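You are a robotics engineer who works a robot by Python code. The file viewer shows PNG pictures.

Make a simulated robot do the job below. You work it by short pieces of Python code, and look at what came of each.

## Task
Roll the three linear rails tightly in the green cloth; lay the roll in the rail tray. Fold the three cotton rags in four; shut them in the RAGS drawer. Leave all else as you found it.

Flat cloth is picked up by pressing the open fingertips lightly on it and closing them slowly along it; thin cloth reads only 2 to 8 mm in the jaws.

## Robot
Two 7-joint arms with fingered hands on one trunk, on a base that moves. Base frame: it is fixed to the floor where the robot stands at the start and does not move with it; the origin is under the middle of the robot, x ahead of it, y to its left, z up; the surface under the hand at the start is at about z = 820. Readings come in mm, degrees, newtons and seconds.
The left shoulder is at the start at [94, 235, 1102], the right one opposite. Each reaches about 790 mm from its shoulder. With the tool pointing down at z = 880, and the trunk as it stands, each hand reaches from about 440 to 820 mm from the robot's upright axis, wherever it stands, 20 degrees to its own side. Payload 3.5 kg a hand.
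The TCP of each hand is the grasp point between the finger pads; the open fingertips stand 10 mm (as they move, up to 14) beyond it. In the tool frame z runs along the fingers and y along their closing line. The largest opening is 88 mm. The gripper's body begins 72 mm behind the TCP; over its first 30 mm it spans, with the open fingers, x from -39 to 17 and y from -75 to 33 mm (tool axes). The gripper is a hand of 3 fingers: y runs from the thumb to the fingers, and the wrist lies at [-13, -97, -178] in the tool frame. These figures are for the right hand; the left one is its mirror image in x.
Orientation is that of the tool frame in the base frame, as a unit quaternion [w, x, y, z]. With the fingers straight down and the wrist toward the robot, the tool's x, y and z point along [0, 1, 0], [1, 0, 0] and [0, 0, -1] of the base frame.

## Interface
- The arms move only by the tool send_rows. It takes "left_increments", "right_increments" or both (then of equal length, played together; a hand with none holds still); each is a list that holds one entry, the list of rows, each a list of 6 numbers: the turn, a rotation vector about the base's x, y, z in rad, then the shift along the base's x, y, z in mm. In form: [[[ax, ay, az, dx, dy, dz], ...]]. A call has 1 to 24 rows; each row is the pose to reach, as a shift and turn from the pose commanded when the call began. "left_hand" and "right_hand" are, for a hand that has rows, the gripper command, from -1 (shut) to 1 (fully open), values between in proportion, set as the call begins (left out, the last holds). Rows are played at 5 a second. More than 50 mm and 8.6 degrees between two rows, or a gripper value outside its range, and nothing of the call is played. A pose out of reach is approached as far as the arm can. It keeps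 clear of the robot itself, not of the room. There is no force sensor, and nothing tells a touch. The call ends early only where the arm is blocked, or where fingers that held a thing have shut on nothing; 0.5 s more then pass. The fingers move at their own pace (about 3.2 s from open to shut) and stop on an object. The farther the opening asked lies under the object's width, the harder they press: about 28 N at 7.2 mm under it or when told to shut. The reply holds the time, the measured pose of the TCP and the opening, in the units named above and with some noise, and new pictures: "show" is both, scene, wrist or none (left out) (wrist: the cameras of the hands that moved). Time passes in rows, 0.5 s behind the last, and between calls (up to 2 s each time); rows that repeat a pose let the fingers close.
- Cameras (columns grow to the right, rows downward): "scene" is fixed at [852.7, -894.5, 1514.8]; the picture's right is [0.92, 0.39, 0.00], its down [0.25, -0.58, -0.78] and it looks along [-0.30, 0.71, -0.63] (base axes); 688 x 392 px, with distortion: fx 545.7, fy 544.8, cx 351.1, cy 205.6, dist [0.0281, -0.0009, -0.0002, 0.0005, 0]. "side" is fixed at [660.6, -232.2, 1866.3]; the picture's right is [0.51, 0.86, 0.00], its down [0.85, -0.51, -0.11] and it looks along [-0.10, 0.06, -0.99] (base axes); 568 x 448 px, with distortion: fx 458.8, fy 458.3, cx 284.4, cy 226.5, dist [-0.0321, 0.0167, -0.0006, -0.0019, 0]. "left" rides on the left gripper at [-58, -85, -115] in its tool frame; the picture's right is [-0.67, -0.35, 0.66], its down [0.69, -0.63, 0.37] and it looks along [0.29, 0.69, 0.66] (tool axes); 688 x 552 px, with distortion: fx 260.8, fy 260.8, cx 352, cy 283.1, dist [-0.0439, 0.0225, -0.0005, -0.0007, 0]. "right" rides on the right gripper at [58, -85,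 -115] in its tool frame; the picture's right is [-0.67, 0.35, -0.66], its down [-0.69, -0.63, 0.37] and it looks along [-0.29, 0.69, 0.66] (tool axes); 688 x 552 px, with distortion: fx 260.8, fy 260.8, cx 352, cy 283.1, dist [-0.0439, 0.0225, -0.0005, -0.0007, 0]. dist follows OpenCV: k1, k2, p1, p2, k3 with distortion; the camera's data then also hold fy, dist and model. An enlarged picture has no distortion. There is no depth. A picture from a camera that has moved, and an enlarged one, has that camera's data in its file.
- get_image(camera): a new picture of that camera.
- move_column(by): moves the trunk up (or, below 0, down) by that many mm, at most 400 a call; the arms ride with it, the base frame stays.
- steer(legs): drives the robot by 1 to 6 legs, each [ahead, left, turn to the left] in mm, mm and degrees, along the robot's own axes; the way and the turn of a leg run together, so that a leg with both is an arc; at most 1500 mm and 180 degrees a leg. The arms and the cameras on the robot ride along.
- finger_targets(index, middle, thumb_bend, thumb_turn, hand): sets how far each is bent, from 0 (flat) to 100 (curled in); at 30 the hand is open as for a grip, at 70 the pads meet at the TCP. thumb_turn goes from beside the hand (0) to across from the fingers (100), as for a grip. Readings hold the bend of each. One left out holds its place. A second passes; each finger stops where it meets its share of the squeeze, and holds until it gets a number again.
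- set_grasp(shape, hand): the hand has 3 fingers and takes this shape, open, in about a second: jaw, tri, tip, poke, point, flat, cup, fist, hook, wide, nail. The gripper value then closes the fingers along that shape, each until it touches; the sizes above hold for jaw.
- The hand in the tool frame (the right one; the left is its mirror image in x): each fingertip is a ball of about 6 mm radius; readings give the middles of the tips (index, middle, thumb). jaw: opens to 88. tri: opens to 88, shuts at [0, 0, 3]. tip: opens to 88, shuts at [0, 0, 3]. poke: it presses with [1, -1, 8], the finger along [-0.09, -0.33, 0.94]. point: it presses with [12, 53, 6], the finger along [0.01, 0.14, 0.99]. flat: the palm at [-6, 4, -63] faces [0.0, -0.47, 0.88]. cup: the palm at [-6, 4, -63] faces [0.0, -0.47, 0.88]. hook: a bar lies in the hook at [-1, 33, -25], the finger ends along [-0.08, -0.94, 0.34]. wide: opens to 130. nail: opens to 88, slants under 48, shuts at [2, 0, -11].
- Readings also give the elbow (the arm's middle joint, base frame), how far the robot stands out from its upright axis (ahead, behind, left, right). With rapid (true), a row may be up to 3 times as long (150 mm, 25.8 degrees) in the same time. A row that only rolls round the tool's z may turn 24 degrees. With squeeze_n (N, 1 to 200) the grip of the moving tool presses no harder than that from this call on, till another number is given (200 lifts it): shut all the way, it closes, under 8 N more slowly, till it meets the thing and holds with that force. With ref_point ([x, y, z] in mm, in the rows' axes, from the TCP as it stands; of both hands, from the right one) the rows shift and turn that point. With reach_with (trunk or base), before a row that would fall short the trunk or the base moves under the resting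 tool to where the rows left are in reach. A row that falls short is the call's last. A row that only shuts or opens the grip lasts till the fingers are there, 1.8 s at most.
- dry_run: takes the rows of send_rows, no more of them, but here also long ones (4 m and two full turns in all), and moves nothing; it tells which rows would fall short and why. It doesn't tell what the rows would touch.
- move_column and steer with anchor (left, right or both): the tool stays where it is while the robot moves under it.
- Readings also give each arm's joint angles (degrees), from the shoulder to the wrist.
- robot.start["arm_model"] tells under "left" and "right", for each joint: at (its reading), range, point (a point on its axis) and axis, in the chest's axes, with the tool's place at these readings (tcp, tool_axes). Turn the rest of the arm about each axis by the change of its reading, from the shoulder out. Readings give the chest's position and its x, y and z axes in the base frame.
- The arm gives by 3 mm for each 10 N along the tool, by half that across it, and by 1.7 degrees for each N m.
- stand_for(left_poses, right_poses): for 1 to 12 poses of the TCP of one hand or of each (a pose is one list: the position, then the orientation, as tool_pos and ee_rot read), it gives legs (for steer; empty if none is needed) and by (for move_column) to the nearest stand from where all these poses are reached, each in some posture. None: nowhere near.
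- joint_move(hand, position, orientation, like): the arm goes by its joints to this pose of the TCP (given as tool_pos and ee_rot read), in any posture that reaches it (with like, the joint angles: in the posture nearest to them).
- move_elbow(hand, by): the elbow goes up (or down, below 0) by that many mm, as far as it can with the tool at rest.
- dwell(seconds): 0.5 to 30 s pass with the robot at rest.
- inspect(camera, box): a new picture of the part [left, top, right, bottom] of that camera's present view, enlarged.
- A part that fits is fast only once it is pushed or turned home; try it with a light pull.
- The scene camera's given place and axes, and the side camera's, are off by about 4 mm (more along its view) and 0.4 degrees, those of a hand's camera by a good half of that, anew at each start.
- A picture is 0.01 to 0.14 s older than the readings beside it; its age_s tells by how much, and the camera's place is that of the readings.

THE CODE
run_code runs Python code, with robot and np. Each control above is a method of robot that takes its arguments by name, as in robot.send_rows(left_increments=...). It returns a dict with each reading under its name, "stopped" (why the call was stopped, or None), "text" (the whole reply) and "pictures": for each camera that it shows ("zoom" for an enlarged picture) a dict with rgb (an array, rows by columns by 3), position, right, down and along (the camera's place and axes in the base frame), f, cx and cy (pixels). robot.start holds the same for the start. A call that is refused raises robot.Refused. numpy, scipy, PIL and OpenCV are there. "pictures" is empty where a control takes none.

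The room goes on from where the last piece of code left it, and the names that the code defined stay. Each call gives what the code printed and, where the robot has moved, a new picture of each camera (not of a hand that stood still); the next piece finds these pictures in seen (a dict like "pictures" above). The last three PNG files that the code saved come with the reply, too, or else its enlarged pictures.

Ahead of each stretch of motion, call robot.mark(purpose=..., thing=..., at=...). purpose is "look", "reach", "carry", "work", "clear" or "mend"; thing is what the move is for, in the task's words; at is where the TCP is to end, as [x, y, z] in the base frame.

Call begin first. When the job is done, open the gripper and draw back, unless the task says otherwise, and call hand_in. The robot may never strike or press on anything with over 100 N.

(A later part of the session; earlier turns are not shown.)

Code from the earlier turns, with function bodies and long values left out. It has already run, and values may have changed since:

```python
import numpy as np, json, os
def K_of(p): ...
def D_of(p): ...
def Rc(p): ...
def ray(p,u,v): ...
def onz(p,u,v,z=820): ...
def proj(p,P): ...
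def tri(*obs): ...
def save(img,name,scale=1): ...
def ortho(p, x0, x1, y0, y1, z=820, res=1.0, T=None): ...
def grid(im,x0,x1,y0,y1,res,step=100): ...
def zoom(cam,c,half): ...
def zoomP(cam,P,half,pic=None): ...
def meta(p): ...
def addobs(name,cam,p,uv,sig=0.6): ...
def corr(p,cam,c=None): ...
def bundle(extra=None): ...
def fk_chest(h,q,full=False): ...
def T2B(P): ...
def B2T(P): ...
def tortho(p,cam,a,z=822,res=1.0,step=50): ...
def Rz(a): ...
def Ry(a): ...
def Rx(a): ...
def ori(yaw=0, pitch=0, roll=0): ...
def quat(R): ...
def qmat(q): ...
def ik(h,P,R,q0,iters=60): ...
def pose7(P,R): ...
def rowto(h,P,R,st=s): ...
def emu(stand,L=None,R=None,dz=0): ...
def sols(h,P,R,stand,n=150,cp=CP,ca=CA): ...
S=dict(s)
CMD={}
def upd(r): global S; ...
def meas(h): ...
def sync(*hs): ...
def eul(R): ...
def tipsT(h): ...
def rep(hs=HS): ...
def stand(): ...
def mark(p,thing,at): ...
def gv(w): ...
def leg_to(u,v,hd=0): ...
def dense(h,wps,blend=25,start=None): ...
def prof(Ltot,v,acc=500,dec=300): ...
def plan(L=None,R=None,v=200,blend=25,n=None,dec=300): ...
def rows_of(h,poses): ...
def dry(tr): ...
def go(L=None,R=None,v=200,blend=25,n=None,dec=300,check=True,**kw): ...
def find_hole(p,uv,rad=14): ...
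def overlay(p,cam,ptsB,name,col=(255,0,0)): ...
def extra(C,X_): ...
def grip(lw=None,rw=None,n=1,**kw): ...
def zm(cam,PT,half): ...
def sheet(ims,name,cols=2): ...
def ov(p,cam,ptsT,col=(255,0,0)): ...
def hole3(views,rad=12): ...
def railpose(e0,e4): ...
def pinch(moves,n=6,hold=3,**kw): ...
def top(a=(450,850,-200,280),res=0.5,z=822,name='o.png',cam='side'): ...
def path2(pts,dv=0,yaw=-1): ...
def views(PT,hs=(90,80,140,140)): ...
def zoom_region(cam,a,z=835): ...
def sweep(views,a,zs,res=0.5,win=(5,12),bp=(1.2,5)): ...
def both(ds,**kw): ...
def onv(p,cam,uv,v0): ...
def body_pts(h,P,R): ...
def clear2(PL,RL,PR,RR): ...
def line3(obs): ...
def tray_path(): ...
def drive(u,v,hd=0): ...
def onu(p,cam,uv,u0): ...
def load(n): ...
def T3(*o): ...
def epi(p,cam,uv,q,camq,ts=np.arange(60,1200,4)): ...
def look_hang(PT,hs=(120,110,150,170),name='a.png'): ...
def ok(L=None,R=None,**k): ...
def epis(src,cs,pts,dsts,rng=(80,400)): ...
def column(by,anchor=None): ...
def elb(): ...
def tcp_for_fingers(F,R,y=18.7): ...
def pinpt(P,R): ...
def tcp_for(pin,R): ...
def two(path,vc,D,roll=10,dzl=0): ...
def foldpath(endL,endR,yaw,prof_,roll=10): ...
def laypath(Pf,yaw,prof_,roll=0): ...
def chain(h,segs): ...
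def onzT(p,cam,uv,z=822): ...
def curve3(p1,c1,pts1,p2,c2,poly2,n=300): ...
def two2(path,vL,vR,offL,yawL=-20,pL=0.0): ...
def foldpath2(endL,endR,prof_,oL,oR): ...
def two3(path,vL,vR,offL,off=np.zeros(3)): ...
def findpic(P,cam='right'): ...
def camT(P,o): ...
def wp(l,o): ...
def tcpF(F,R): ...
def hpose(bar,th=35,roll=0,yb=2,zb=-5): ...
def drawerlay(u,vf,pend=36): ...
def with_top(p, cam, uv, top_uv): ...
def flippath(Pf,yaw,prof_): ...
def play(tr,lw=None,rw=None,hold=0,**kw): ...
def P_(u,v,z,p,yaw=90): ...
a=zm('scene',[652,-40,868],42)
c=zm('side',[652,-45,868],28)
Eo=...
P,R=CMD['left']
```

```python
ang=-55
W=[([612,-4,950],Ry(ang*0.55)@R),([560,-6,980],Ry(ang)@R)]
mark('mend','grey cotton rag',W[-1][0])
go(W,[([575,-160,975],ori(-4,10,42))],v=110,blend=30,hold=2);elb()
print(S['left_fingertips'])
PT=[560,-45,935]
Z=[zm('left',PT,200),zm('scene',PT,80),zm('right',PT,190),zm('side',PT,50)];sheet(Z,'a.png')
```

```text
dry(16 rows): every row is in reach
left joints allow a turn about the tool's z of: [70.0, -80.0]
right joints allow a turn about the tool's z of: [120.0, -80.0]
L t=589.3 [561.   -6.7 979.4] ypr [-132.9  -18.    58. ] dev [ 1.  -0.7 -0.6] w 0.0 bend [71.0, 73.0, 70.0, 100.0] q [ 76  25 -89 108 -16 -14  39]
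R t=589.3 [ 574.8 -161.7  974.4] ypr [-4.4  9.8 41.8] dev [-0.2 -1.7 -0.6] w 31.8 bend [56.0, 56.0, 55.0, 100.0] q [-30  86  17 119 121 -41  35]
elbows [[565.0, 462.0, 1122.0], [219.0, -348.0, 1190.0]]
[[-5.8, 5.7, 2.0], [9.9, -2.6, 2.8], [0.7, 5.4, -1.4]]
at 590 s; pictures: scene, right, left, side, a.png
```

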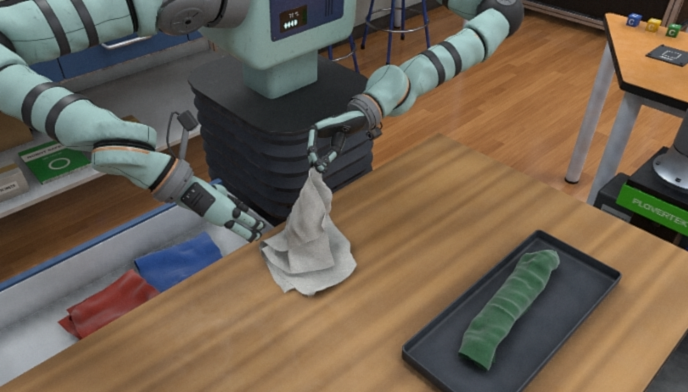

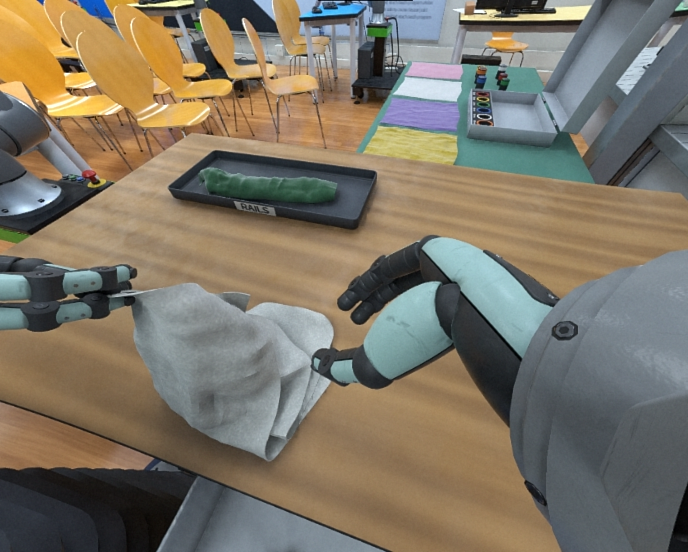

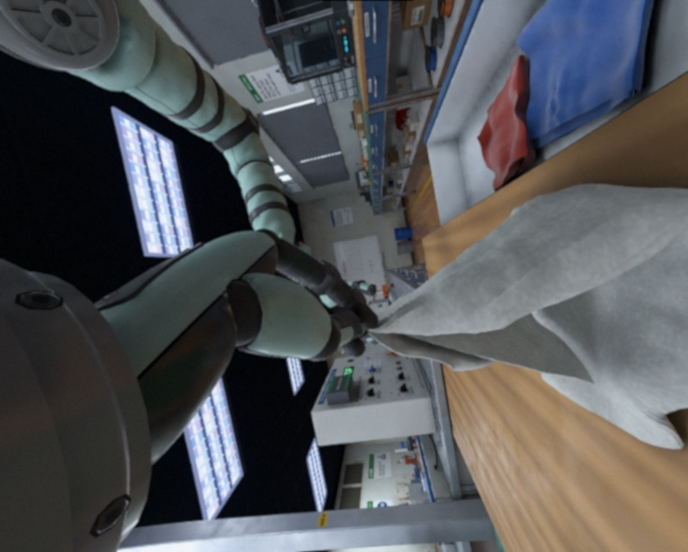

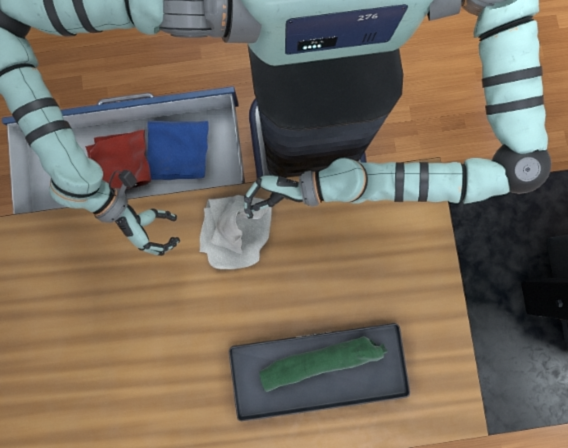

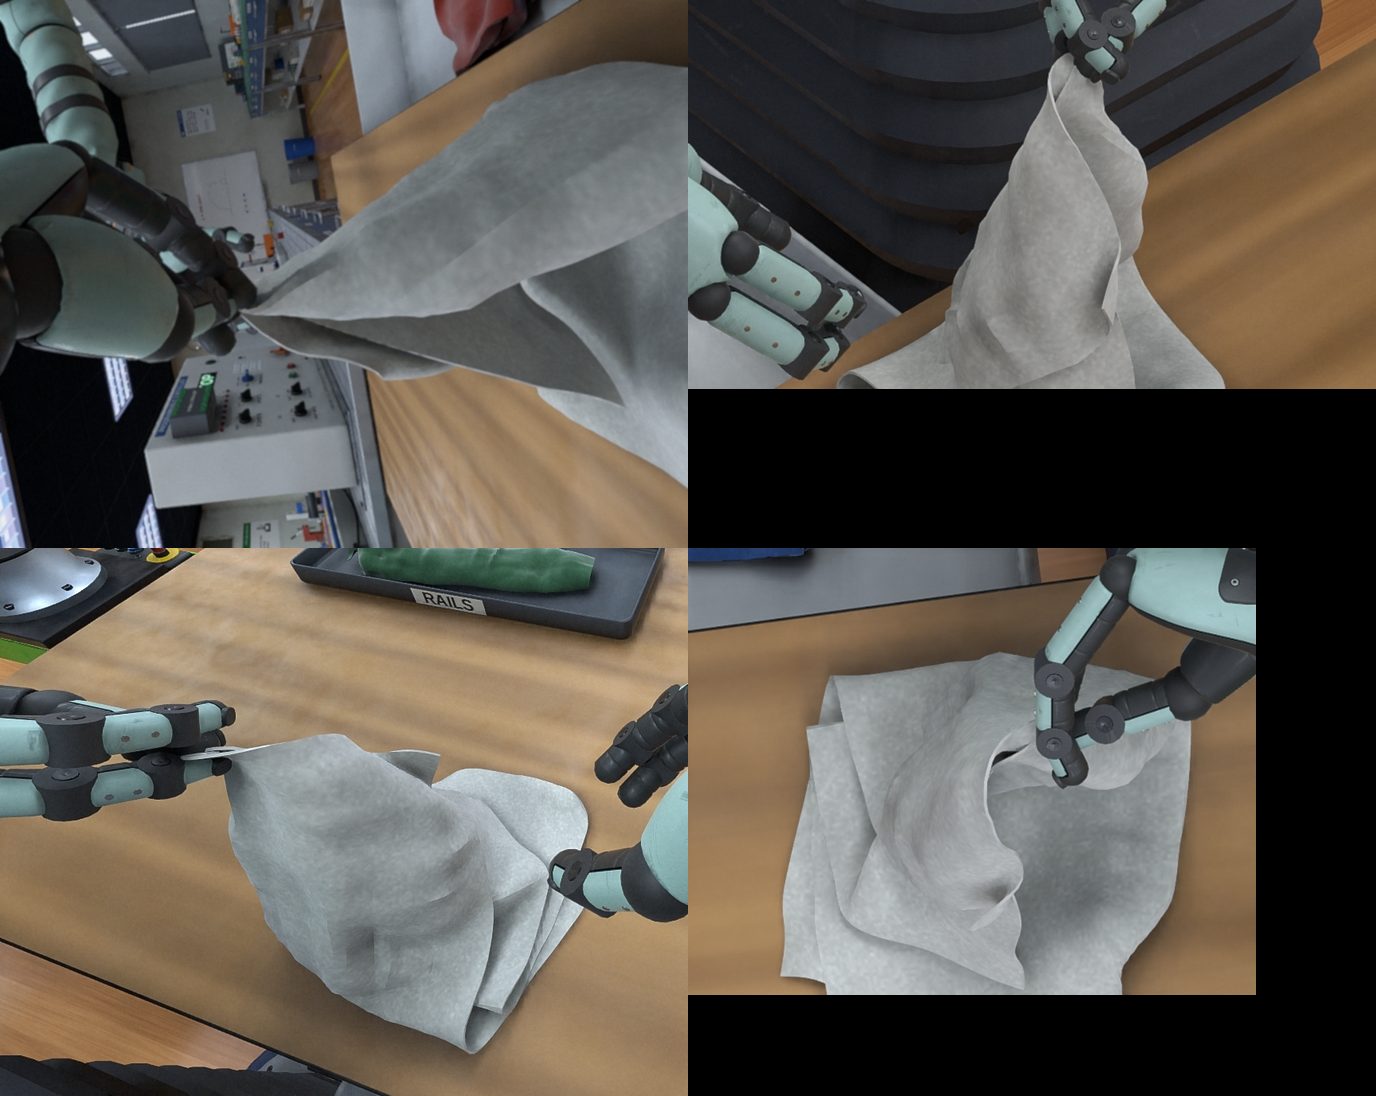

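```python
Lw=[([590,10,1080],ori(-122,-25,40)),([680,100,1215],ori(-105,-35,15))]
Rw=[([640,-150,1040],ori(0,5,55)),([690,-90,1110],ori(10,0,68))]
tr=plan(Lw,Rw,v=130,blend=50)
print(min(clear2(*l,*r) for l,r in zip(tr['left'],tr['right'])))
if dry(tr):
    mark('mend','grey cotton rag',Lw[-1][0])
    play(tr,hold=4);elb()
print(S['left_fingertips'])
PT=[680,85,1090]
Z=[zm('left',PT,230),zm('scene',PT,170),zm('right',PT,230),zm('side',PT,70)];sheet(Z,'a.png')
```

```text
151.1876546133169
dry(13 rows): every row is in reach
left joints allow a turn about the tool's z of: [360.0, -180.0]
right joints allow a turn about the tool's z of: [100.0, -60.0]
L t=593.4 [ 681.6   98.9 1214.6] ypr [-104.9  -35.    15.3] dev [ 1.6 -1.1 -0.4] w 0.0 bend [70.0, 73.0, 72.0, 100.0] q [ 119   49 -101   93   12   36   67]
R t=593.4 [ 689.8  -92.1 1110. ] ypr [ 9.5 -0.1 68. ] dev [-0.2 -2.1  0. ] w 31.8 bend [56.0, 56.0, 55.0, 100.0] q [ 19  71  -4 100 147 -62  35]
elbows [[531.0, 514.0, 1363.0], [341.0, -327.0, 1112.0]]
[[-9.0, 7.5, 2.4], [9.1, -4.1, 0.7], [-0.2, 8.5, -2.3]]
at 593 s; pictures: scene, right, left, side, a.png
```

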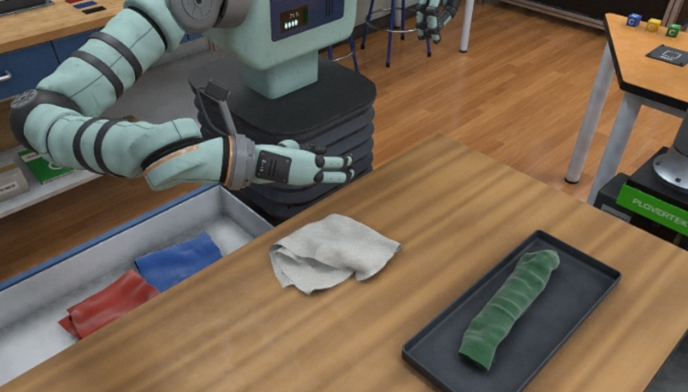

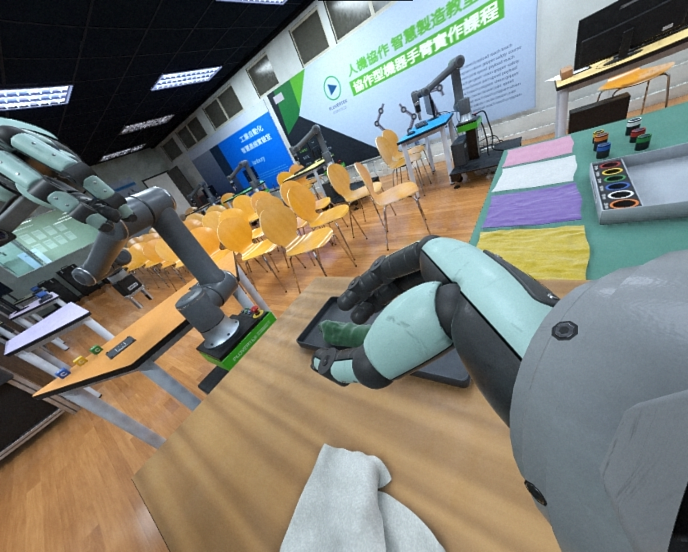

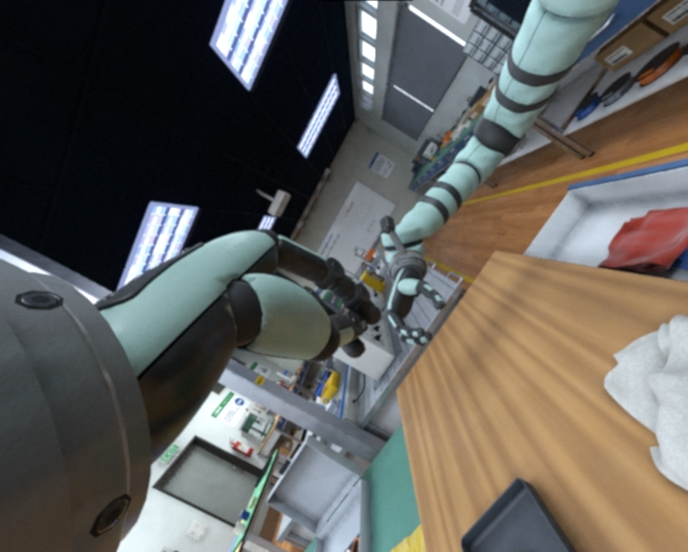

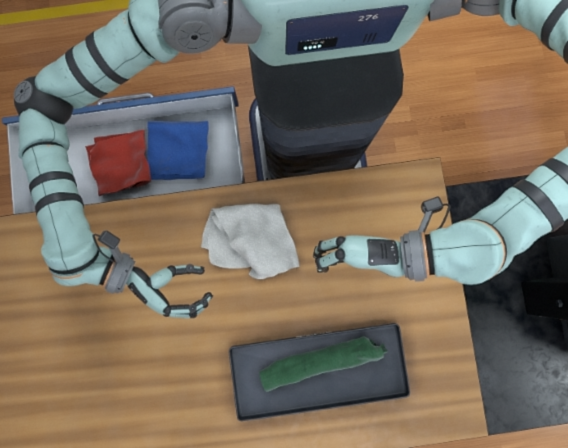

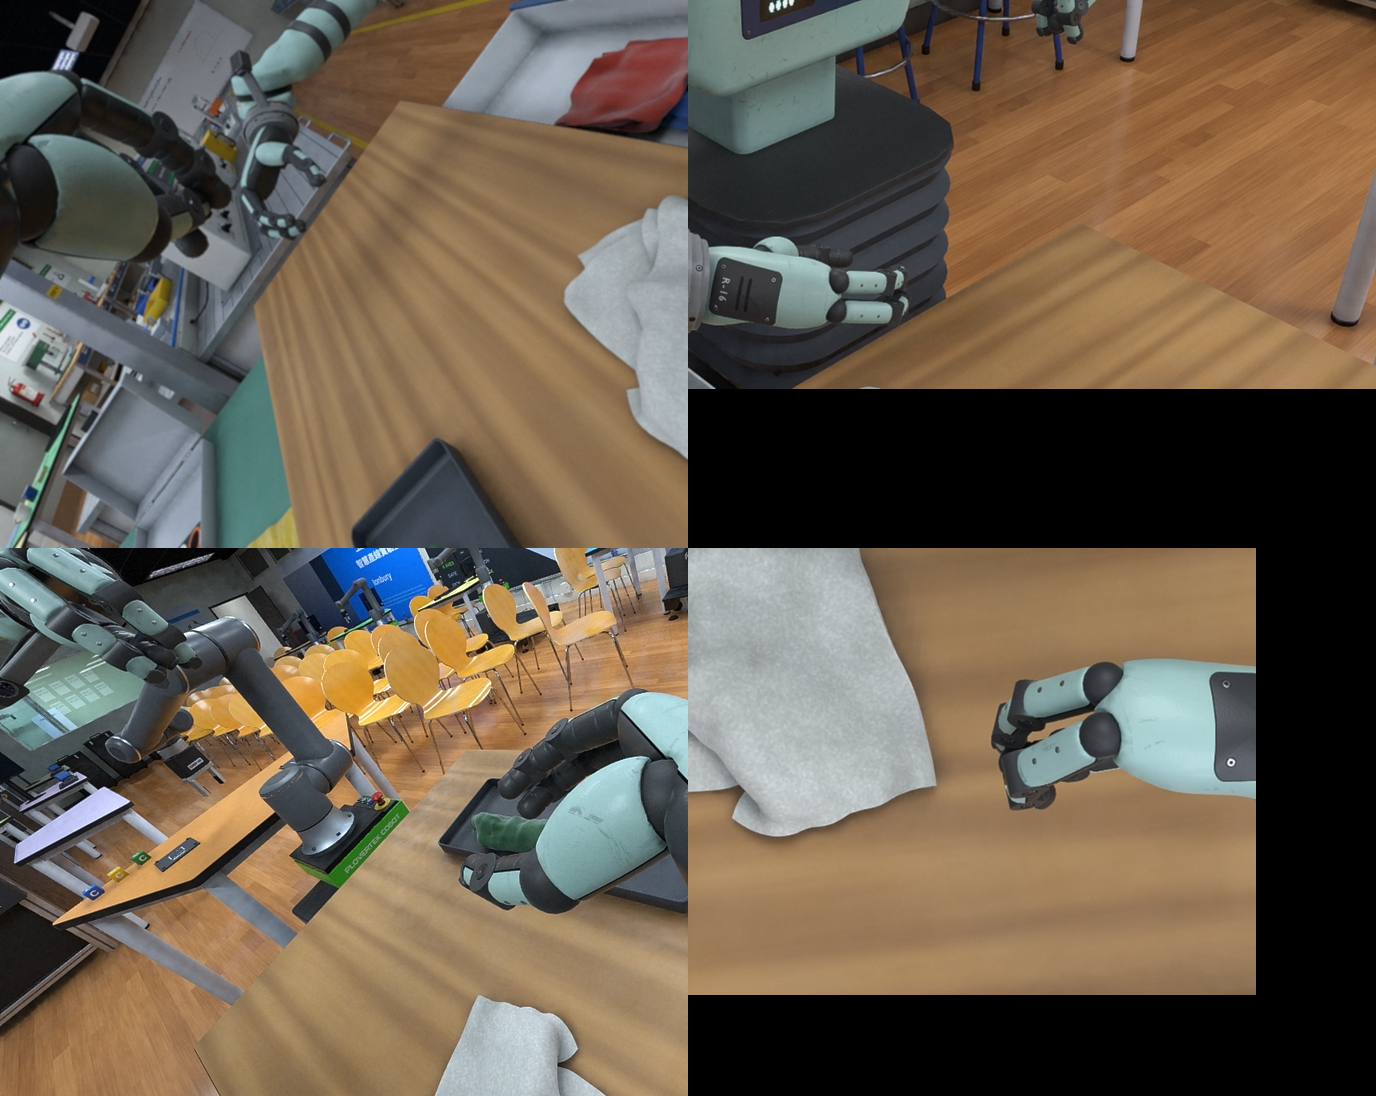

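```python
o=top((480,740,-180,120),0.45,name=None)
a=zm('scene',[600,-30,830],90);r_=zm('right',[620,-10,830],140)
sheet([o,a,r_],'a.png')
```

```text
at 593 s; pictures: a.png
```

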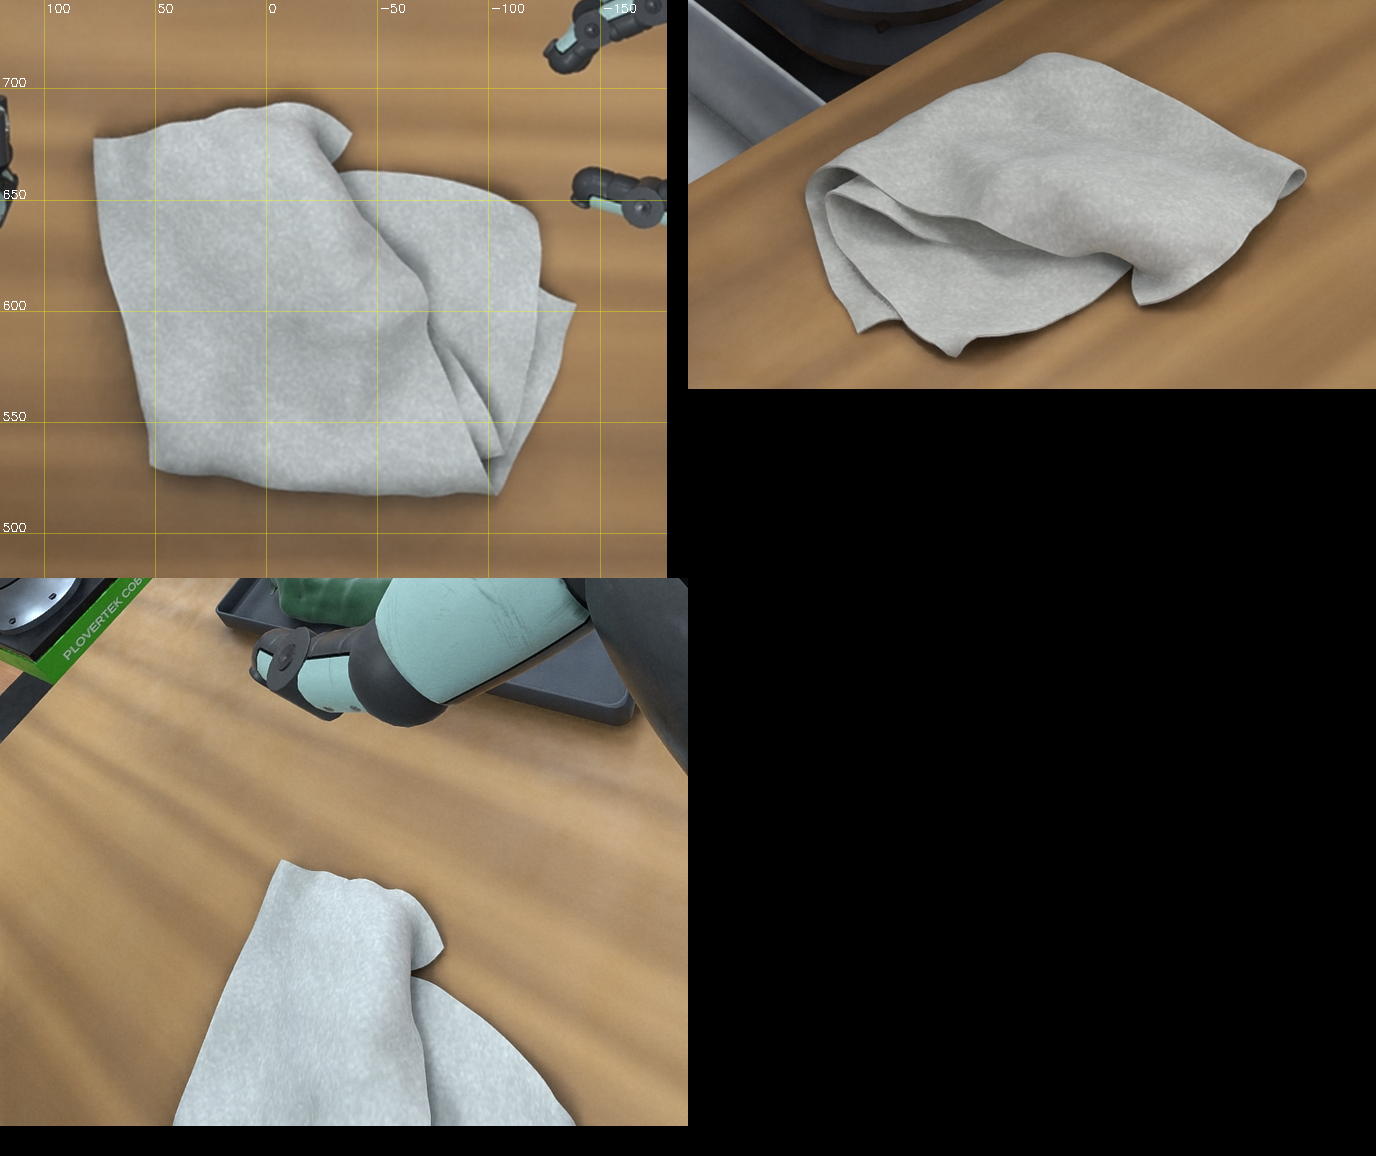

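```python
a=zm('scene',[640,-105,830],34);c=zm('side',[640,-105,830],22);a2=zm('scene',[670,-25,830],34);c2=zm('side',[670,-25,830],22)
sheet([a,c,a2,c2],'a.png')
```

```text
at 593 s; pictures: a.png
```

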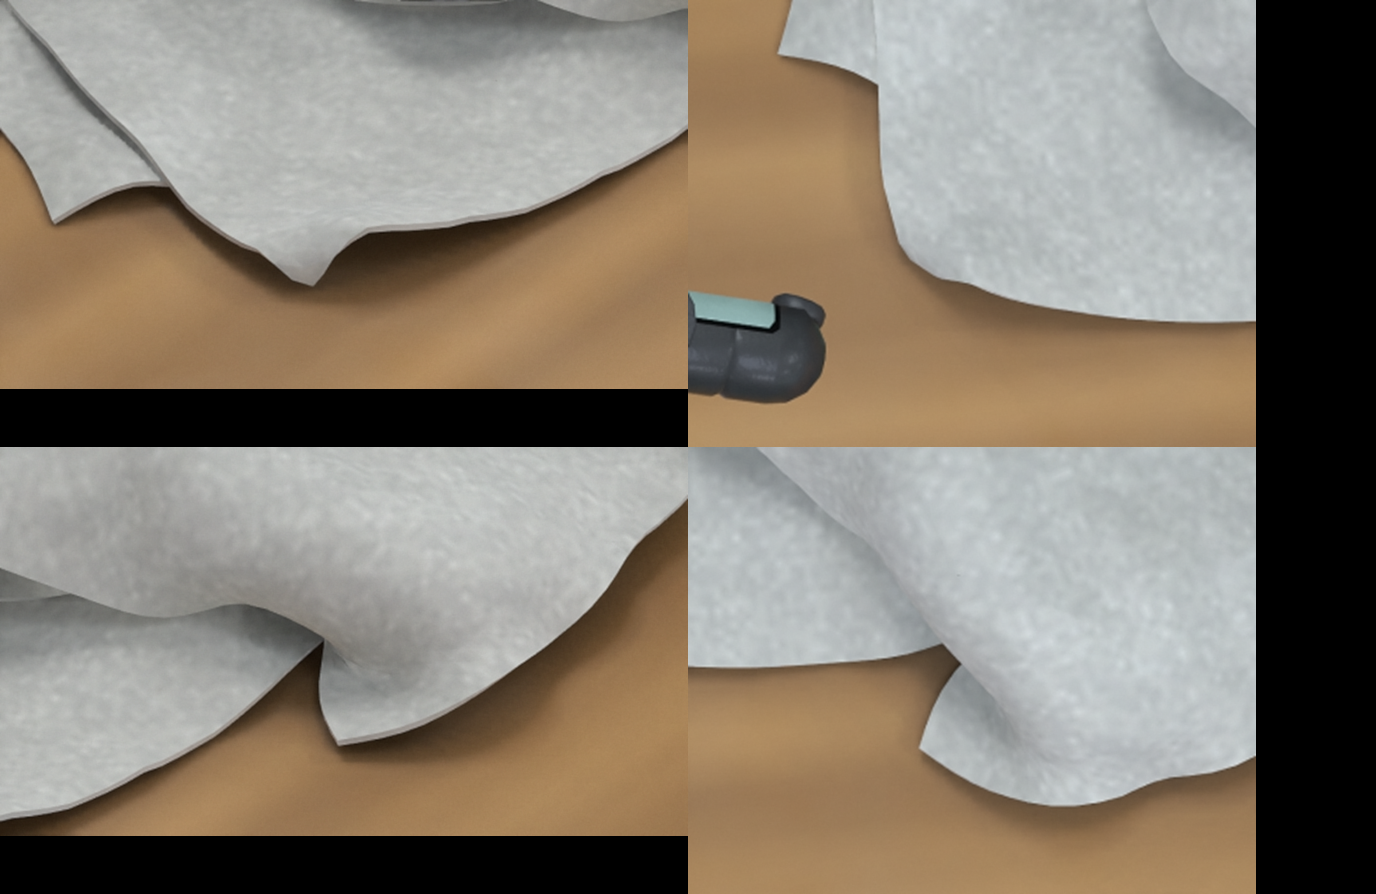

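```python
E=curve3(a,'scene',[(345,248),(370,232),(440,224),(525,210),(600,175),(680,135)],c,'side',[(225,265),(255,279),(285,286),(330,302),(400,315),(480,321),(567,321)])
E2=curve3(a,'scene',[(255,252),(215,228),(175,190),(120,130)],c,'side',[(225,265),(210,242),(196,190),(190,120),(188,20)])
print('tip',onzT(a,'scene',(313,285),822).round(1),onzT(a,'scene',(313,285),826).round(1))
print(S['right_fingertips'],S['left_fingertips'])
```

```text
(345, 248) [262. 281.] [ 648.4 -112.1  830.1] 0.0
   (370, 232) [285. 286.] [ 650.  -107.8  832.1] 0.0
   (440, 224) [353. 306.] [655.  -96.8 829.5] 0.0
   (525, 210) [444. 318.] [659.2 -81.5 824.6] 0.0
   (600, 175) [530. 321.] [661.7 -66.5 823.8] 0.0
   (680, 135) [567. 321.] [665.7 -56.8 830.3] 3.9
   (255, 252) [204. 220.] [ 636.1 -121.6  826.7] 0.0
   (215, 228) [194. 168.] [ 626.6 -122.4  825.6] 0.0
   (175, 190) [190. 106.] [ 615.4 -121.9  825.8] 0.0
   (120, 130) [188.  20.] [ 600.  -120.5  827.6] 0.5
tip [ 645.1 -116.8  822. ] [ 647.9 -119.   826. ]
[[4.7, 21.4, 2.9], [-9.6, 20.6, 2.9], [0.5, -22.5, 1.8]] [[-9.0, 7.5, 2.4], [9.1, -4.1, 0.7], [-0.2, 8.5, -2.3]]
at 593 s; pictures: none, as the robot has not moved
```

```python
Rp=ori(-12,1,0)
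Pg=np.array([643,-100,830.2])
Rw=[([660,-105,960],ori(-5,2,25)),(Pg+[0,0,35],Rp),(Pg+[0,0,12],Rp)]
Lw=[([700,220,1130],ori(-55,-15,-30)),([700,270,1040],ori(-15,0,-70))]
tr=plan(Lw,Rw,v=200,blend=30,dec=250)
print(min(clear2(*l,*r) for l,r in zip(tr['left'],tr['right'])))
if dry(tr):
    mark('mend','grey cotton rag',Pg)
    play(tr,lw=30,rw=33);elb()
    print(tipsT('right').round(1))
    Z=[zm('right',[640,-100,830],130),zm('scene',[640,-100,835],45)];sheet(Z,'a.png')
```

```text
220.06539256951453
dry(18 rows): every row is in reach
left joints allow a turn about the tool's z of: [360.0, -40.0]
right joints allow a turn about the tool's z of: [60.0, -50.0]
L t=598.0 [ 700.5  269.4 1039.6] ypr [-15.    0.2 -69.9] dev [ 0.5 -0.6 -0.4] w 31.5 bend [56.0, 57.0, 56.0, 100.0] q [  92   68 -110  108   56   25   95]
R t=598.0 [ 642.4 -101.5  842. ] ypr [-11.9   0.6  -0.3] dev [-0.6 -1.5 -0.2] w 33.2 bend [55.0, 55.0, 54.0, 100.0] q [ 21  64 -41 122  47 -84  96]
elbows [[493.0, 636.0, 1258.0], [353.0, -303.0, 1064.0]]
[[ 664.8 -101.2  839.5]
 [ 662.  -114.8  838.6]
 [ 620.6  -96.9  841.1]]
at 598 s; pictures: scene, right, left, side, a.png
```

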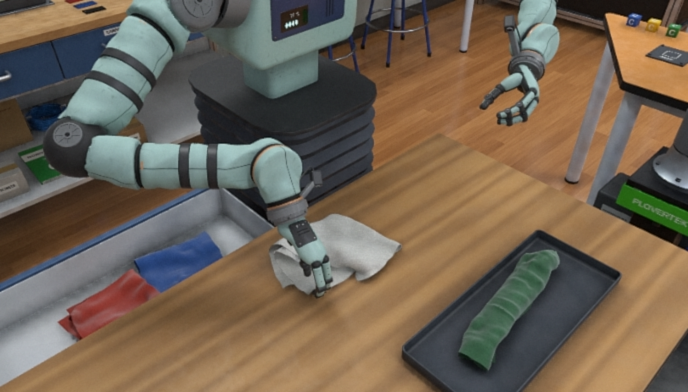

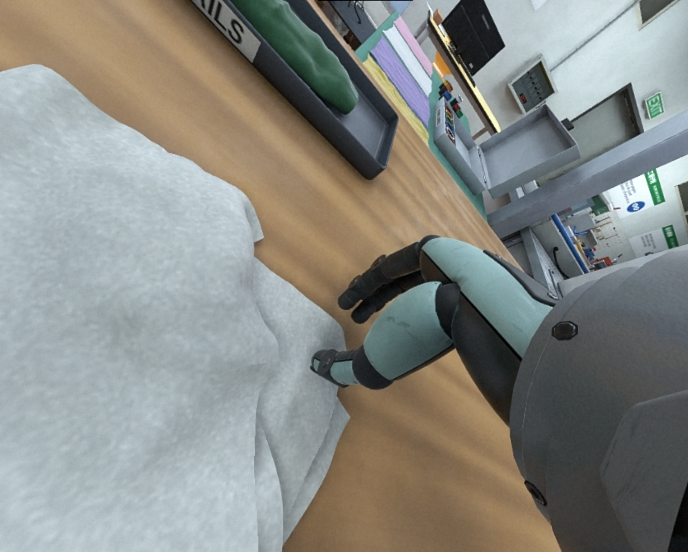

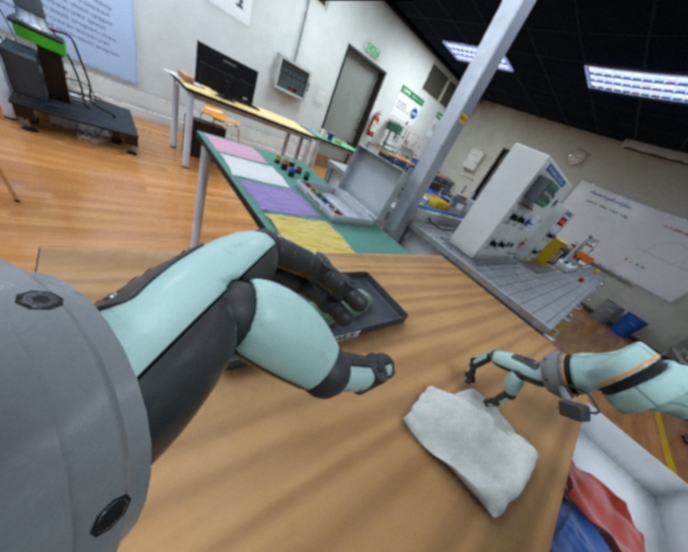

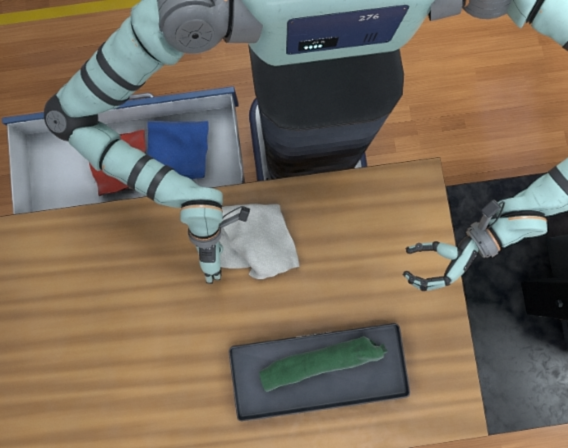

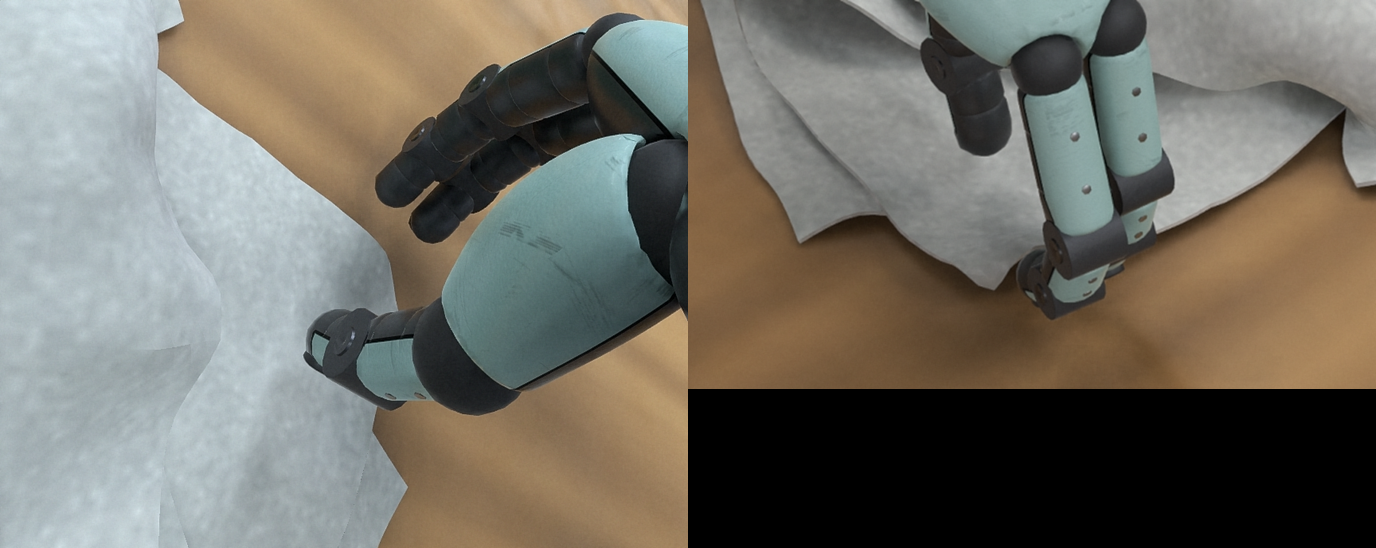

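```python
Rp=ori(-12,-0.6,0)
Pg=np.array([643.5,-96.5,829.2])
go(R=[(Pg,Rp)],v=45,hold=1,check=False);print(tipsT('right').round(1))
pinch({'right':-14*Rp[:,1]*[1,1,0]},n=7,hold=2)
print(S['right_fingertips'],tipsT('right').round(1))
Z=[zm('right',[630,-98,830],130),zm('scene',[630,-98,835],45)];sheet(Z,'a.png')
```

```text
right joints allow a turn about the tool's z of: [100.0, -50.0]
R t=599.2 [643.5 -98.1 831.7] ypr [-11.9  -0.8   0.1] dev [ 0.  -1.6  2.5] w 33.2 bend [55.0, 55.0, 55.0, 100.0] q [ 20  62 -41 121  42 -83  96]
[[ 666.   -97.7  829.7]
 [ 663.3 -111.3  828.8]
 [ 620.7  -94.7  830.1]]
right joints allow a turn about the tool's z of: [90.0, -50.0]
R t=601.5 [630.2 -95.2 830.8] ypr [-11.9  -0.9   0. ] dev [ 0.3 -1.6  1.6] w 0.0 bend [73.0, 71.0, 73.0, 100.0] q [ 18  63 -41 124  41 -84  98]
[[5.1, -4.5, 0.8], [-9.6, -1.4, 4.2], [-1.1, -1.0, 0.6]] [[ 626.8  -89.3  829.9]
 [ 626.9 -104.3  826.6]
 [ 629.   -96.1  830.2]]
at 602 s; pictures: scene, right, side, a.png
```

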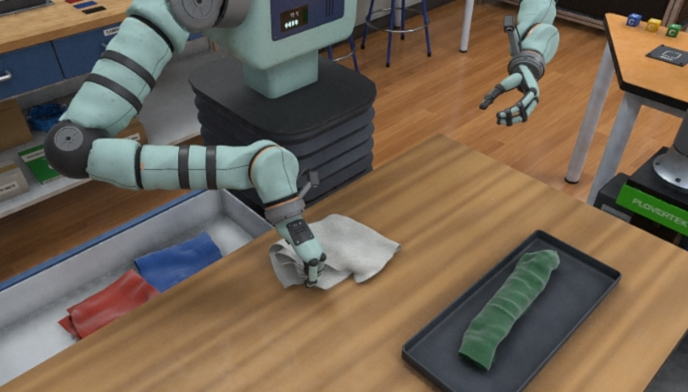

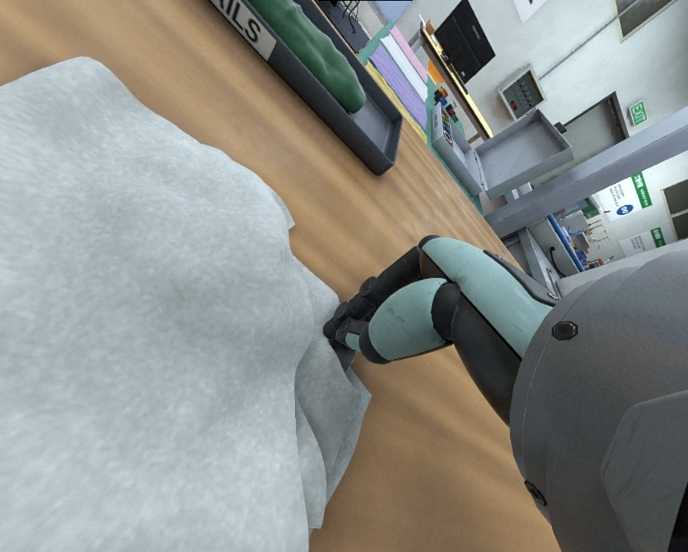

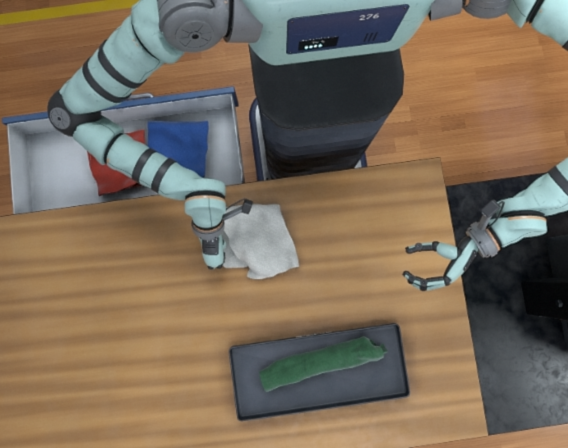

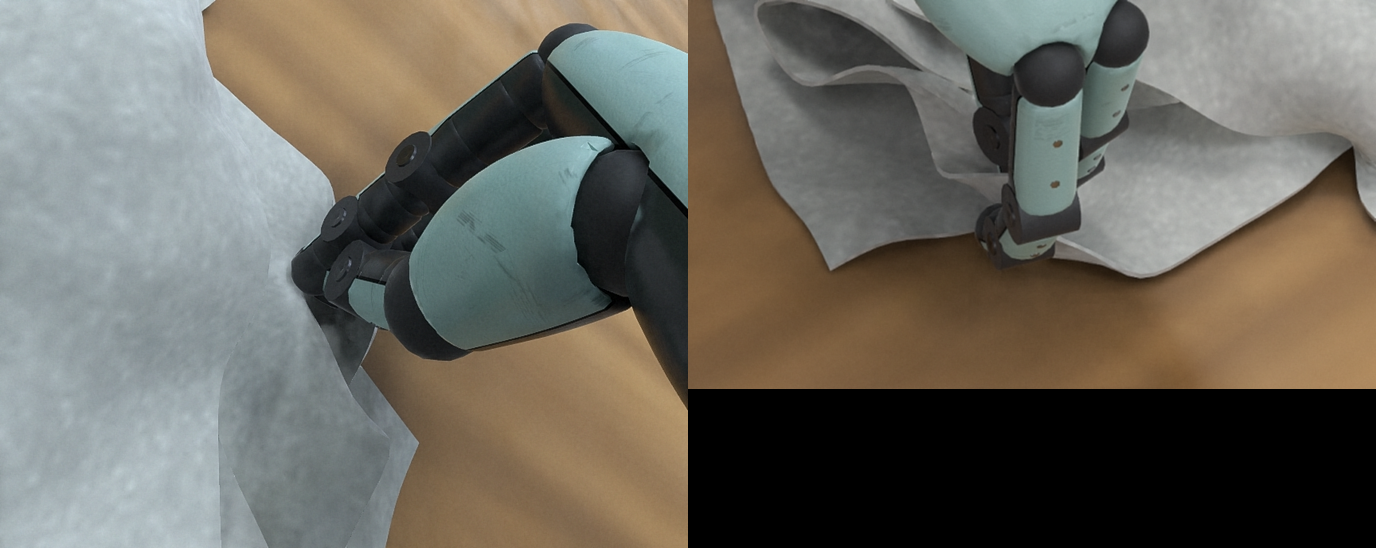

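```python
P=CMD['right'][0]
go(R=[(P+[2,0,34],Rp)],v=60,hold=1,check=False)
print(S['right_fingertips'])
Z=[zm('right',[625,-98,840],140),zm('scene',[620,-100,840],50),zm('left',[620,-100,840],50),top((520,720,-180,20),0.37,name=None)];sheet(Z,'a.png')
```

```text
right joints allow a turn about the tool's z of: [50.0, -50.0]
R t=603.1 [631.3 -95.7 863.5] ypr [-11.9  -0.9   0. ] dev [-0.5 -2.1  0.3] w 0.0 bend [73.0, 71.0, 75.0, 100.0] q [ 20  65 -38 128  48 -88  99]
[[5.1, -4.5, 0.8], [-9.7, -0.7, 3.5], [-0.6, 0.2, 1.0]]
at 603 s; pictures: scene, right, side, a.png
```

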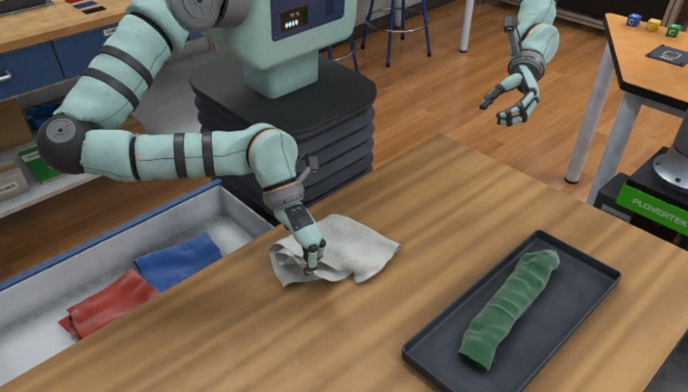

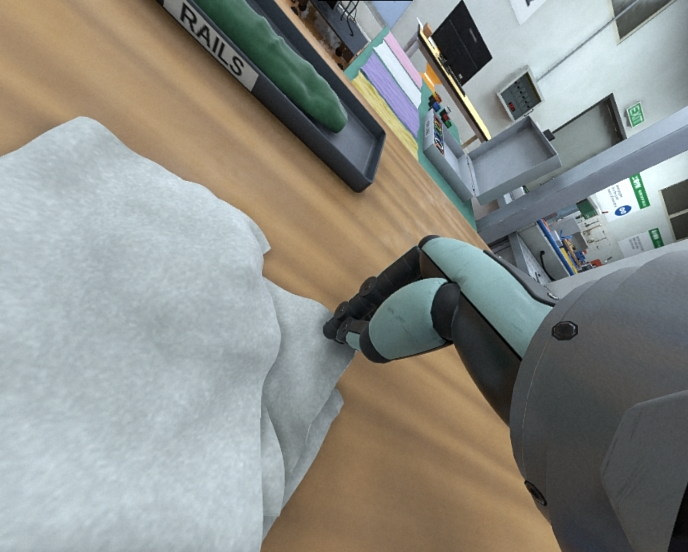

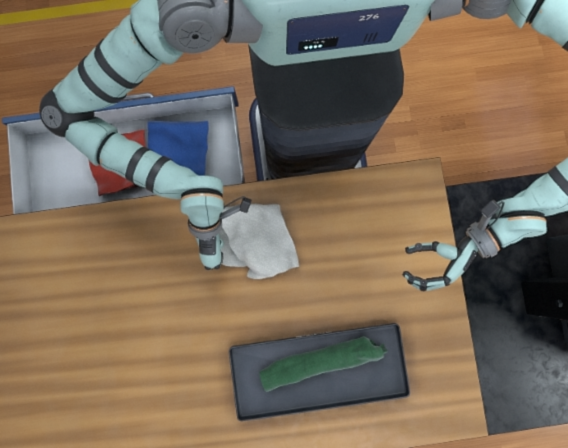

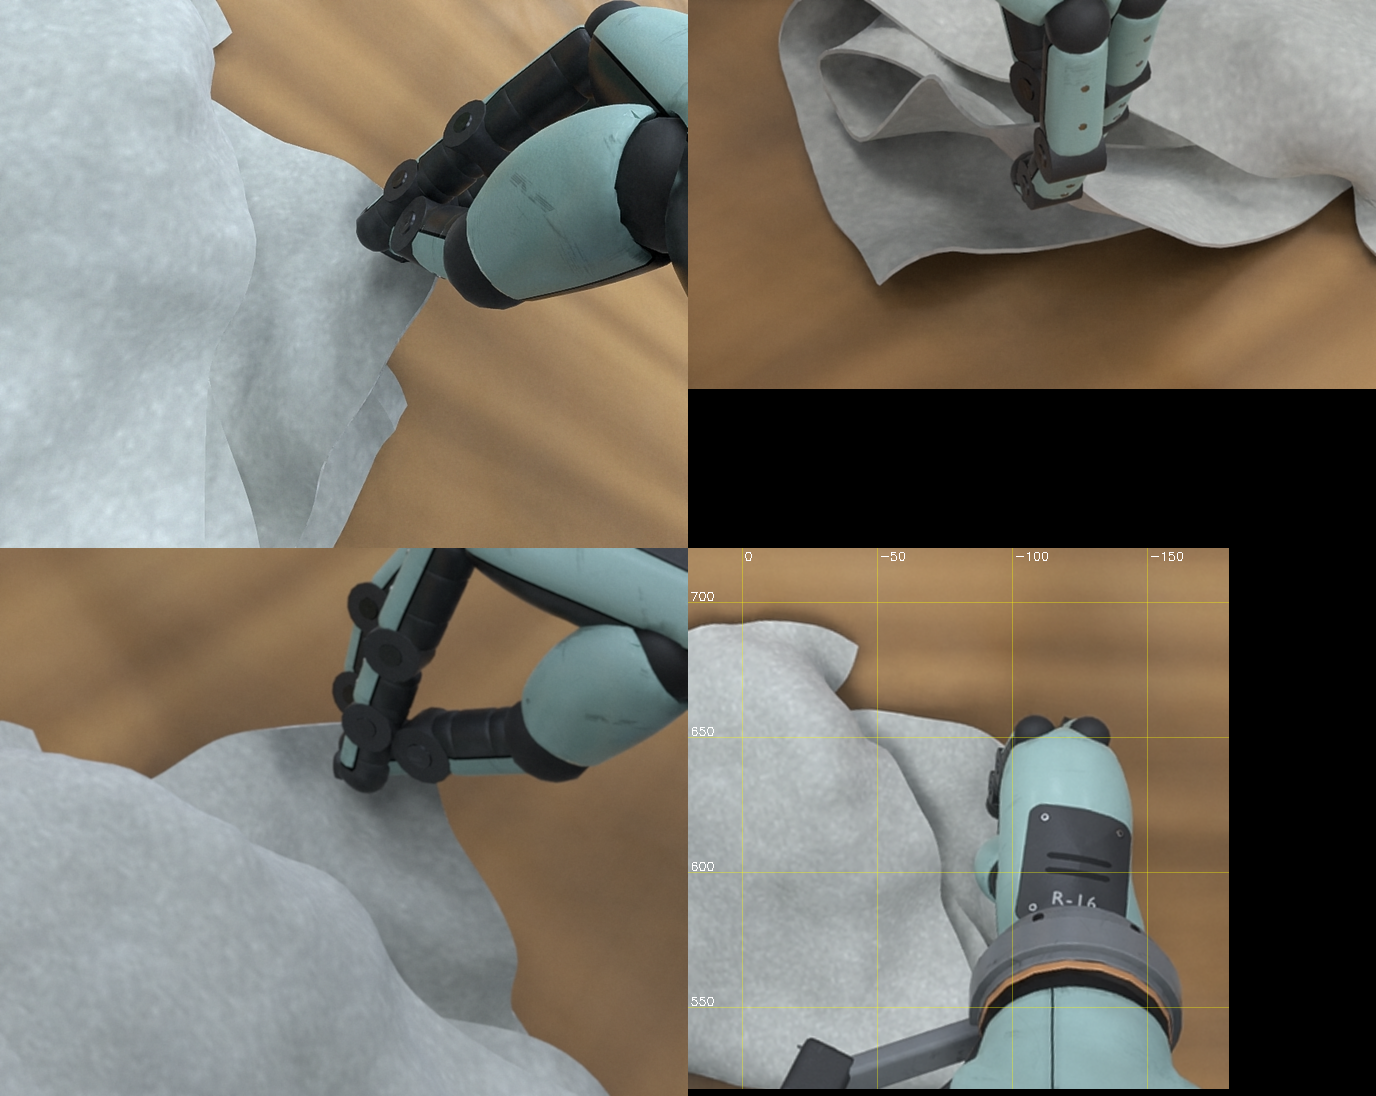

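```python
P=CMD['right'][0]
Rp=ori(84,1.5,0);Pg=np.array([648,67,830.5])
mark('mend','grey cotton rag',Pg)
grip(rw=31,n=2)
go(R=[(P+[8,-4,32],ori(-8,0,0)),([648,30,892],ori(62,1,0)),(Pg+[0,0,42],Rp),(Pg+[0,0,26],Rp)],v=190,blend=20,dec=250);elb()
print(tipsT('right').round(1))
Z=[zm('right',[648,65,830],170),zm('left',[648,65,830],70),top((500,740,-160,130),0.45,name=None)];sheet(Z,'a.png')
```

```text
right joints allow a turn about the tool's z of: [50.0, -50.0]
R t=604.5 [631.3 -95.7 863.3] ypr [-11.9  -0.9   0. ] dev [-0.5 -2.1  0.1] w 32.2 bend [56.0, 56.0, 55.0, 100.0] q [ 20  65 -38 128  48 -88  99]
dry(18 rows): every row is in reach
right joints allow a turn about the tool's z of: [150.0, -220.0]
R t=608.5 [647.9  65.5 856. ] ypr [84.   0.9 -0. ] dev [-0.1 -1.5 -0.5] w 32.2 bend [56.0, 56.0, 55.0, 100.0] q [ 47  53 -56 103 102 -64 -20]
elbows [[493.0, 636.0, 1257.0], [461.0, -245.0, 1075.0]]
[[644.5  88.1 852.6]
 [659.7  86.3 852.5]
 [646.5  43.3 853.6]]
at 609 s; pictures: scene, right, side, a.png
```

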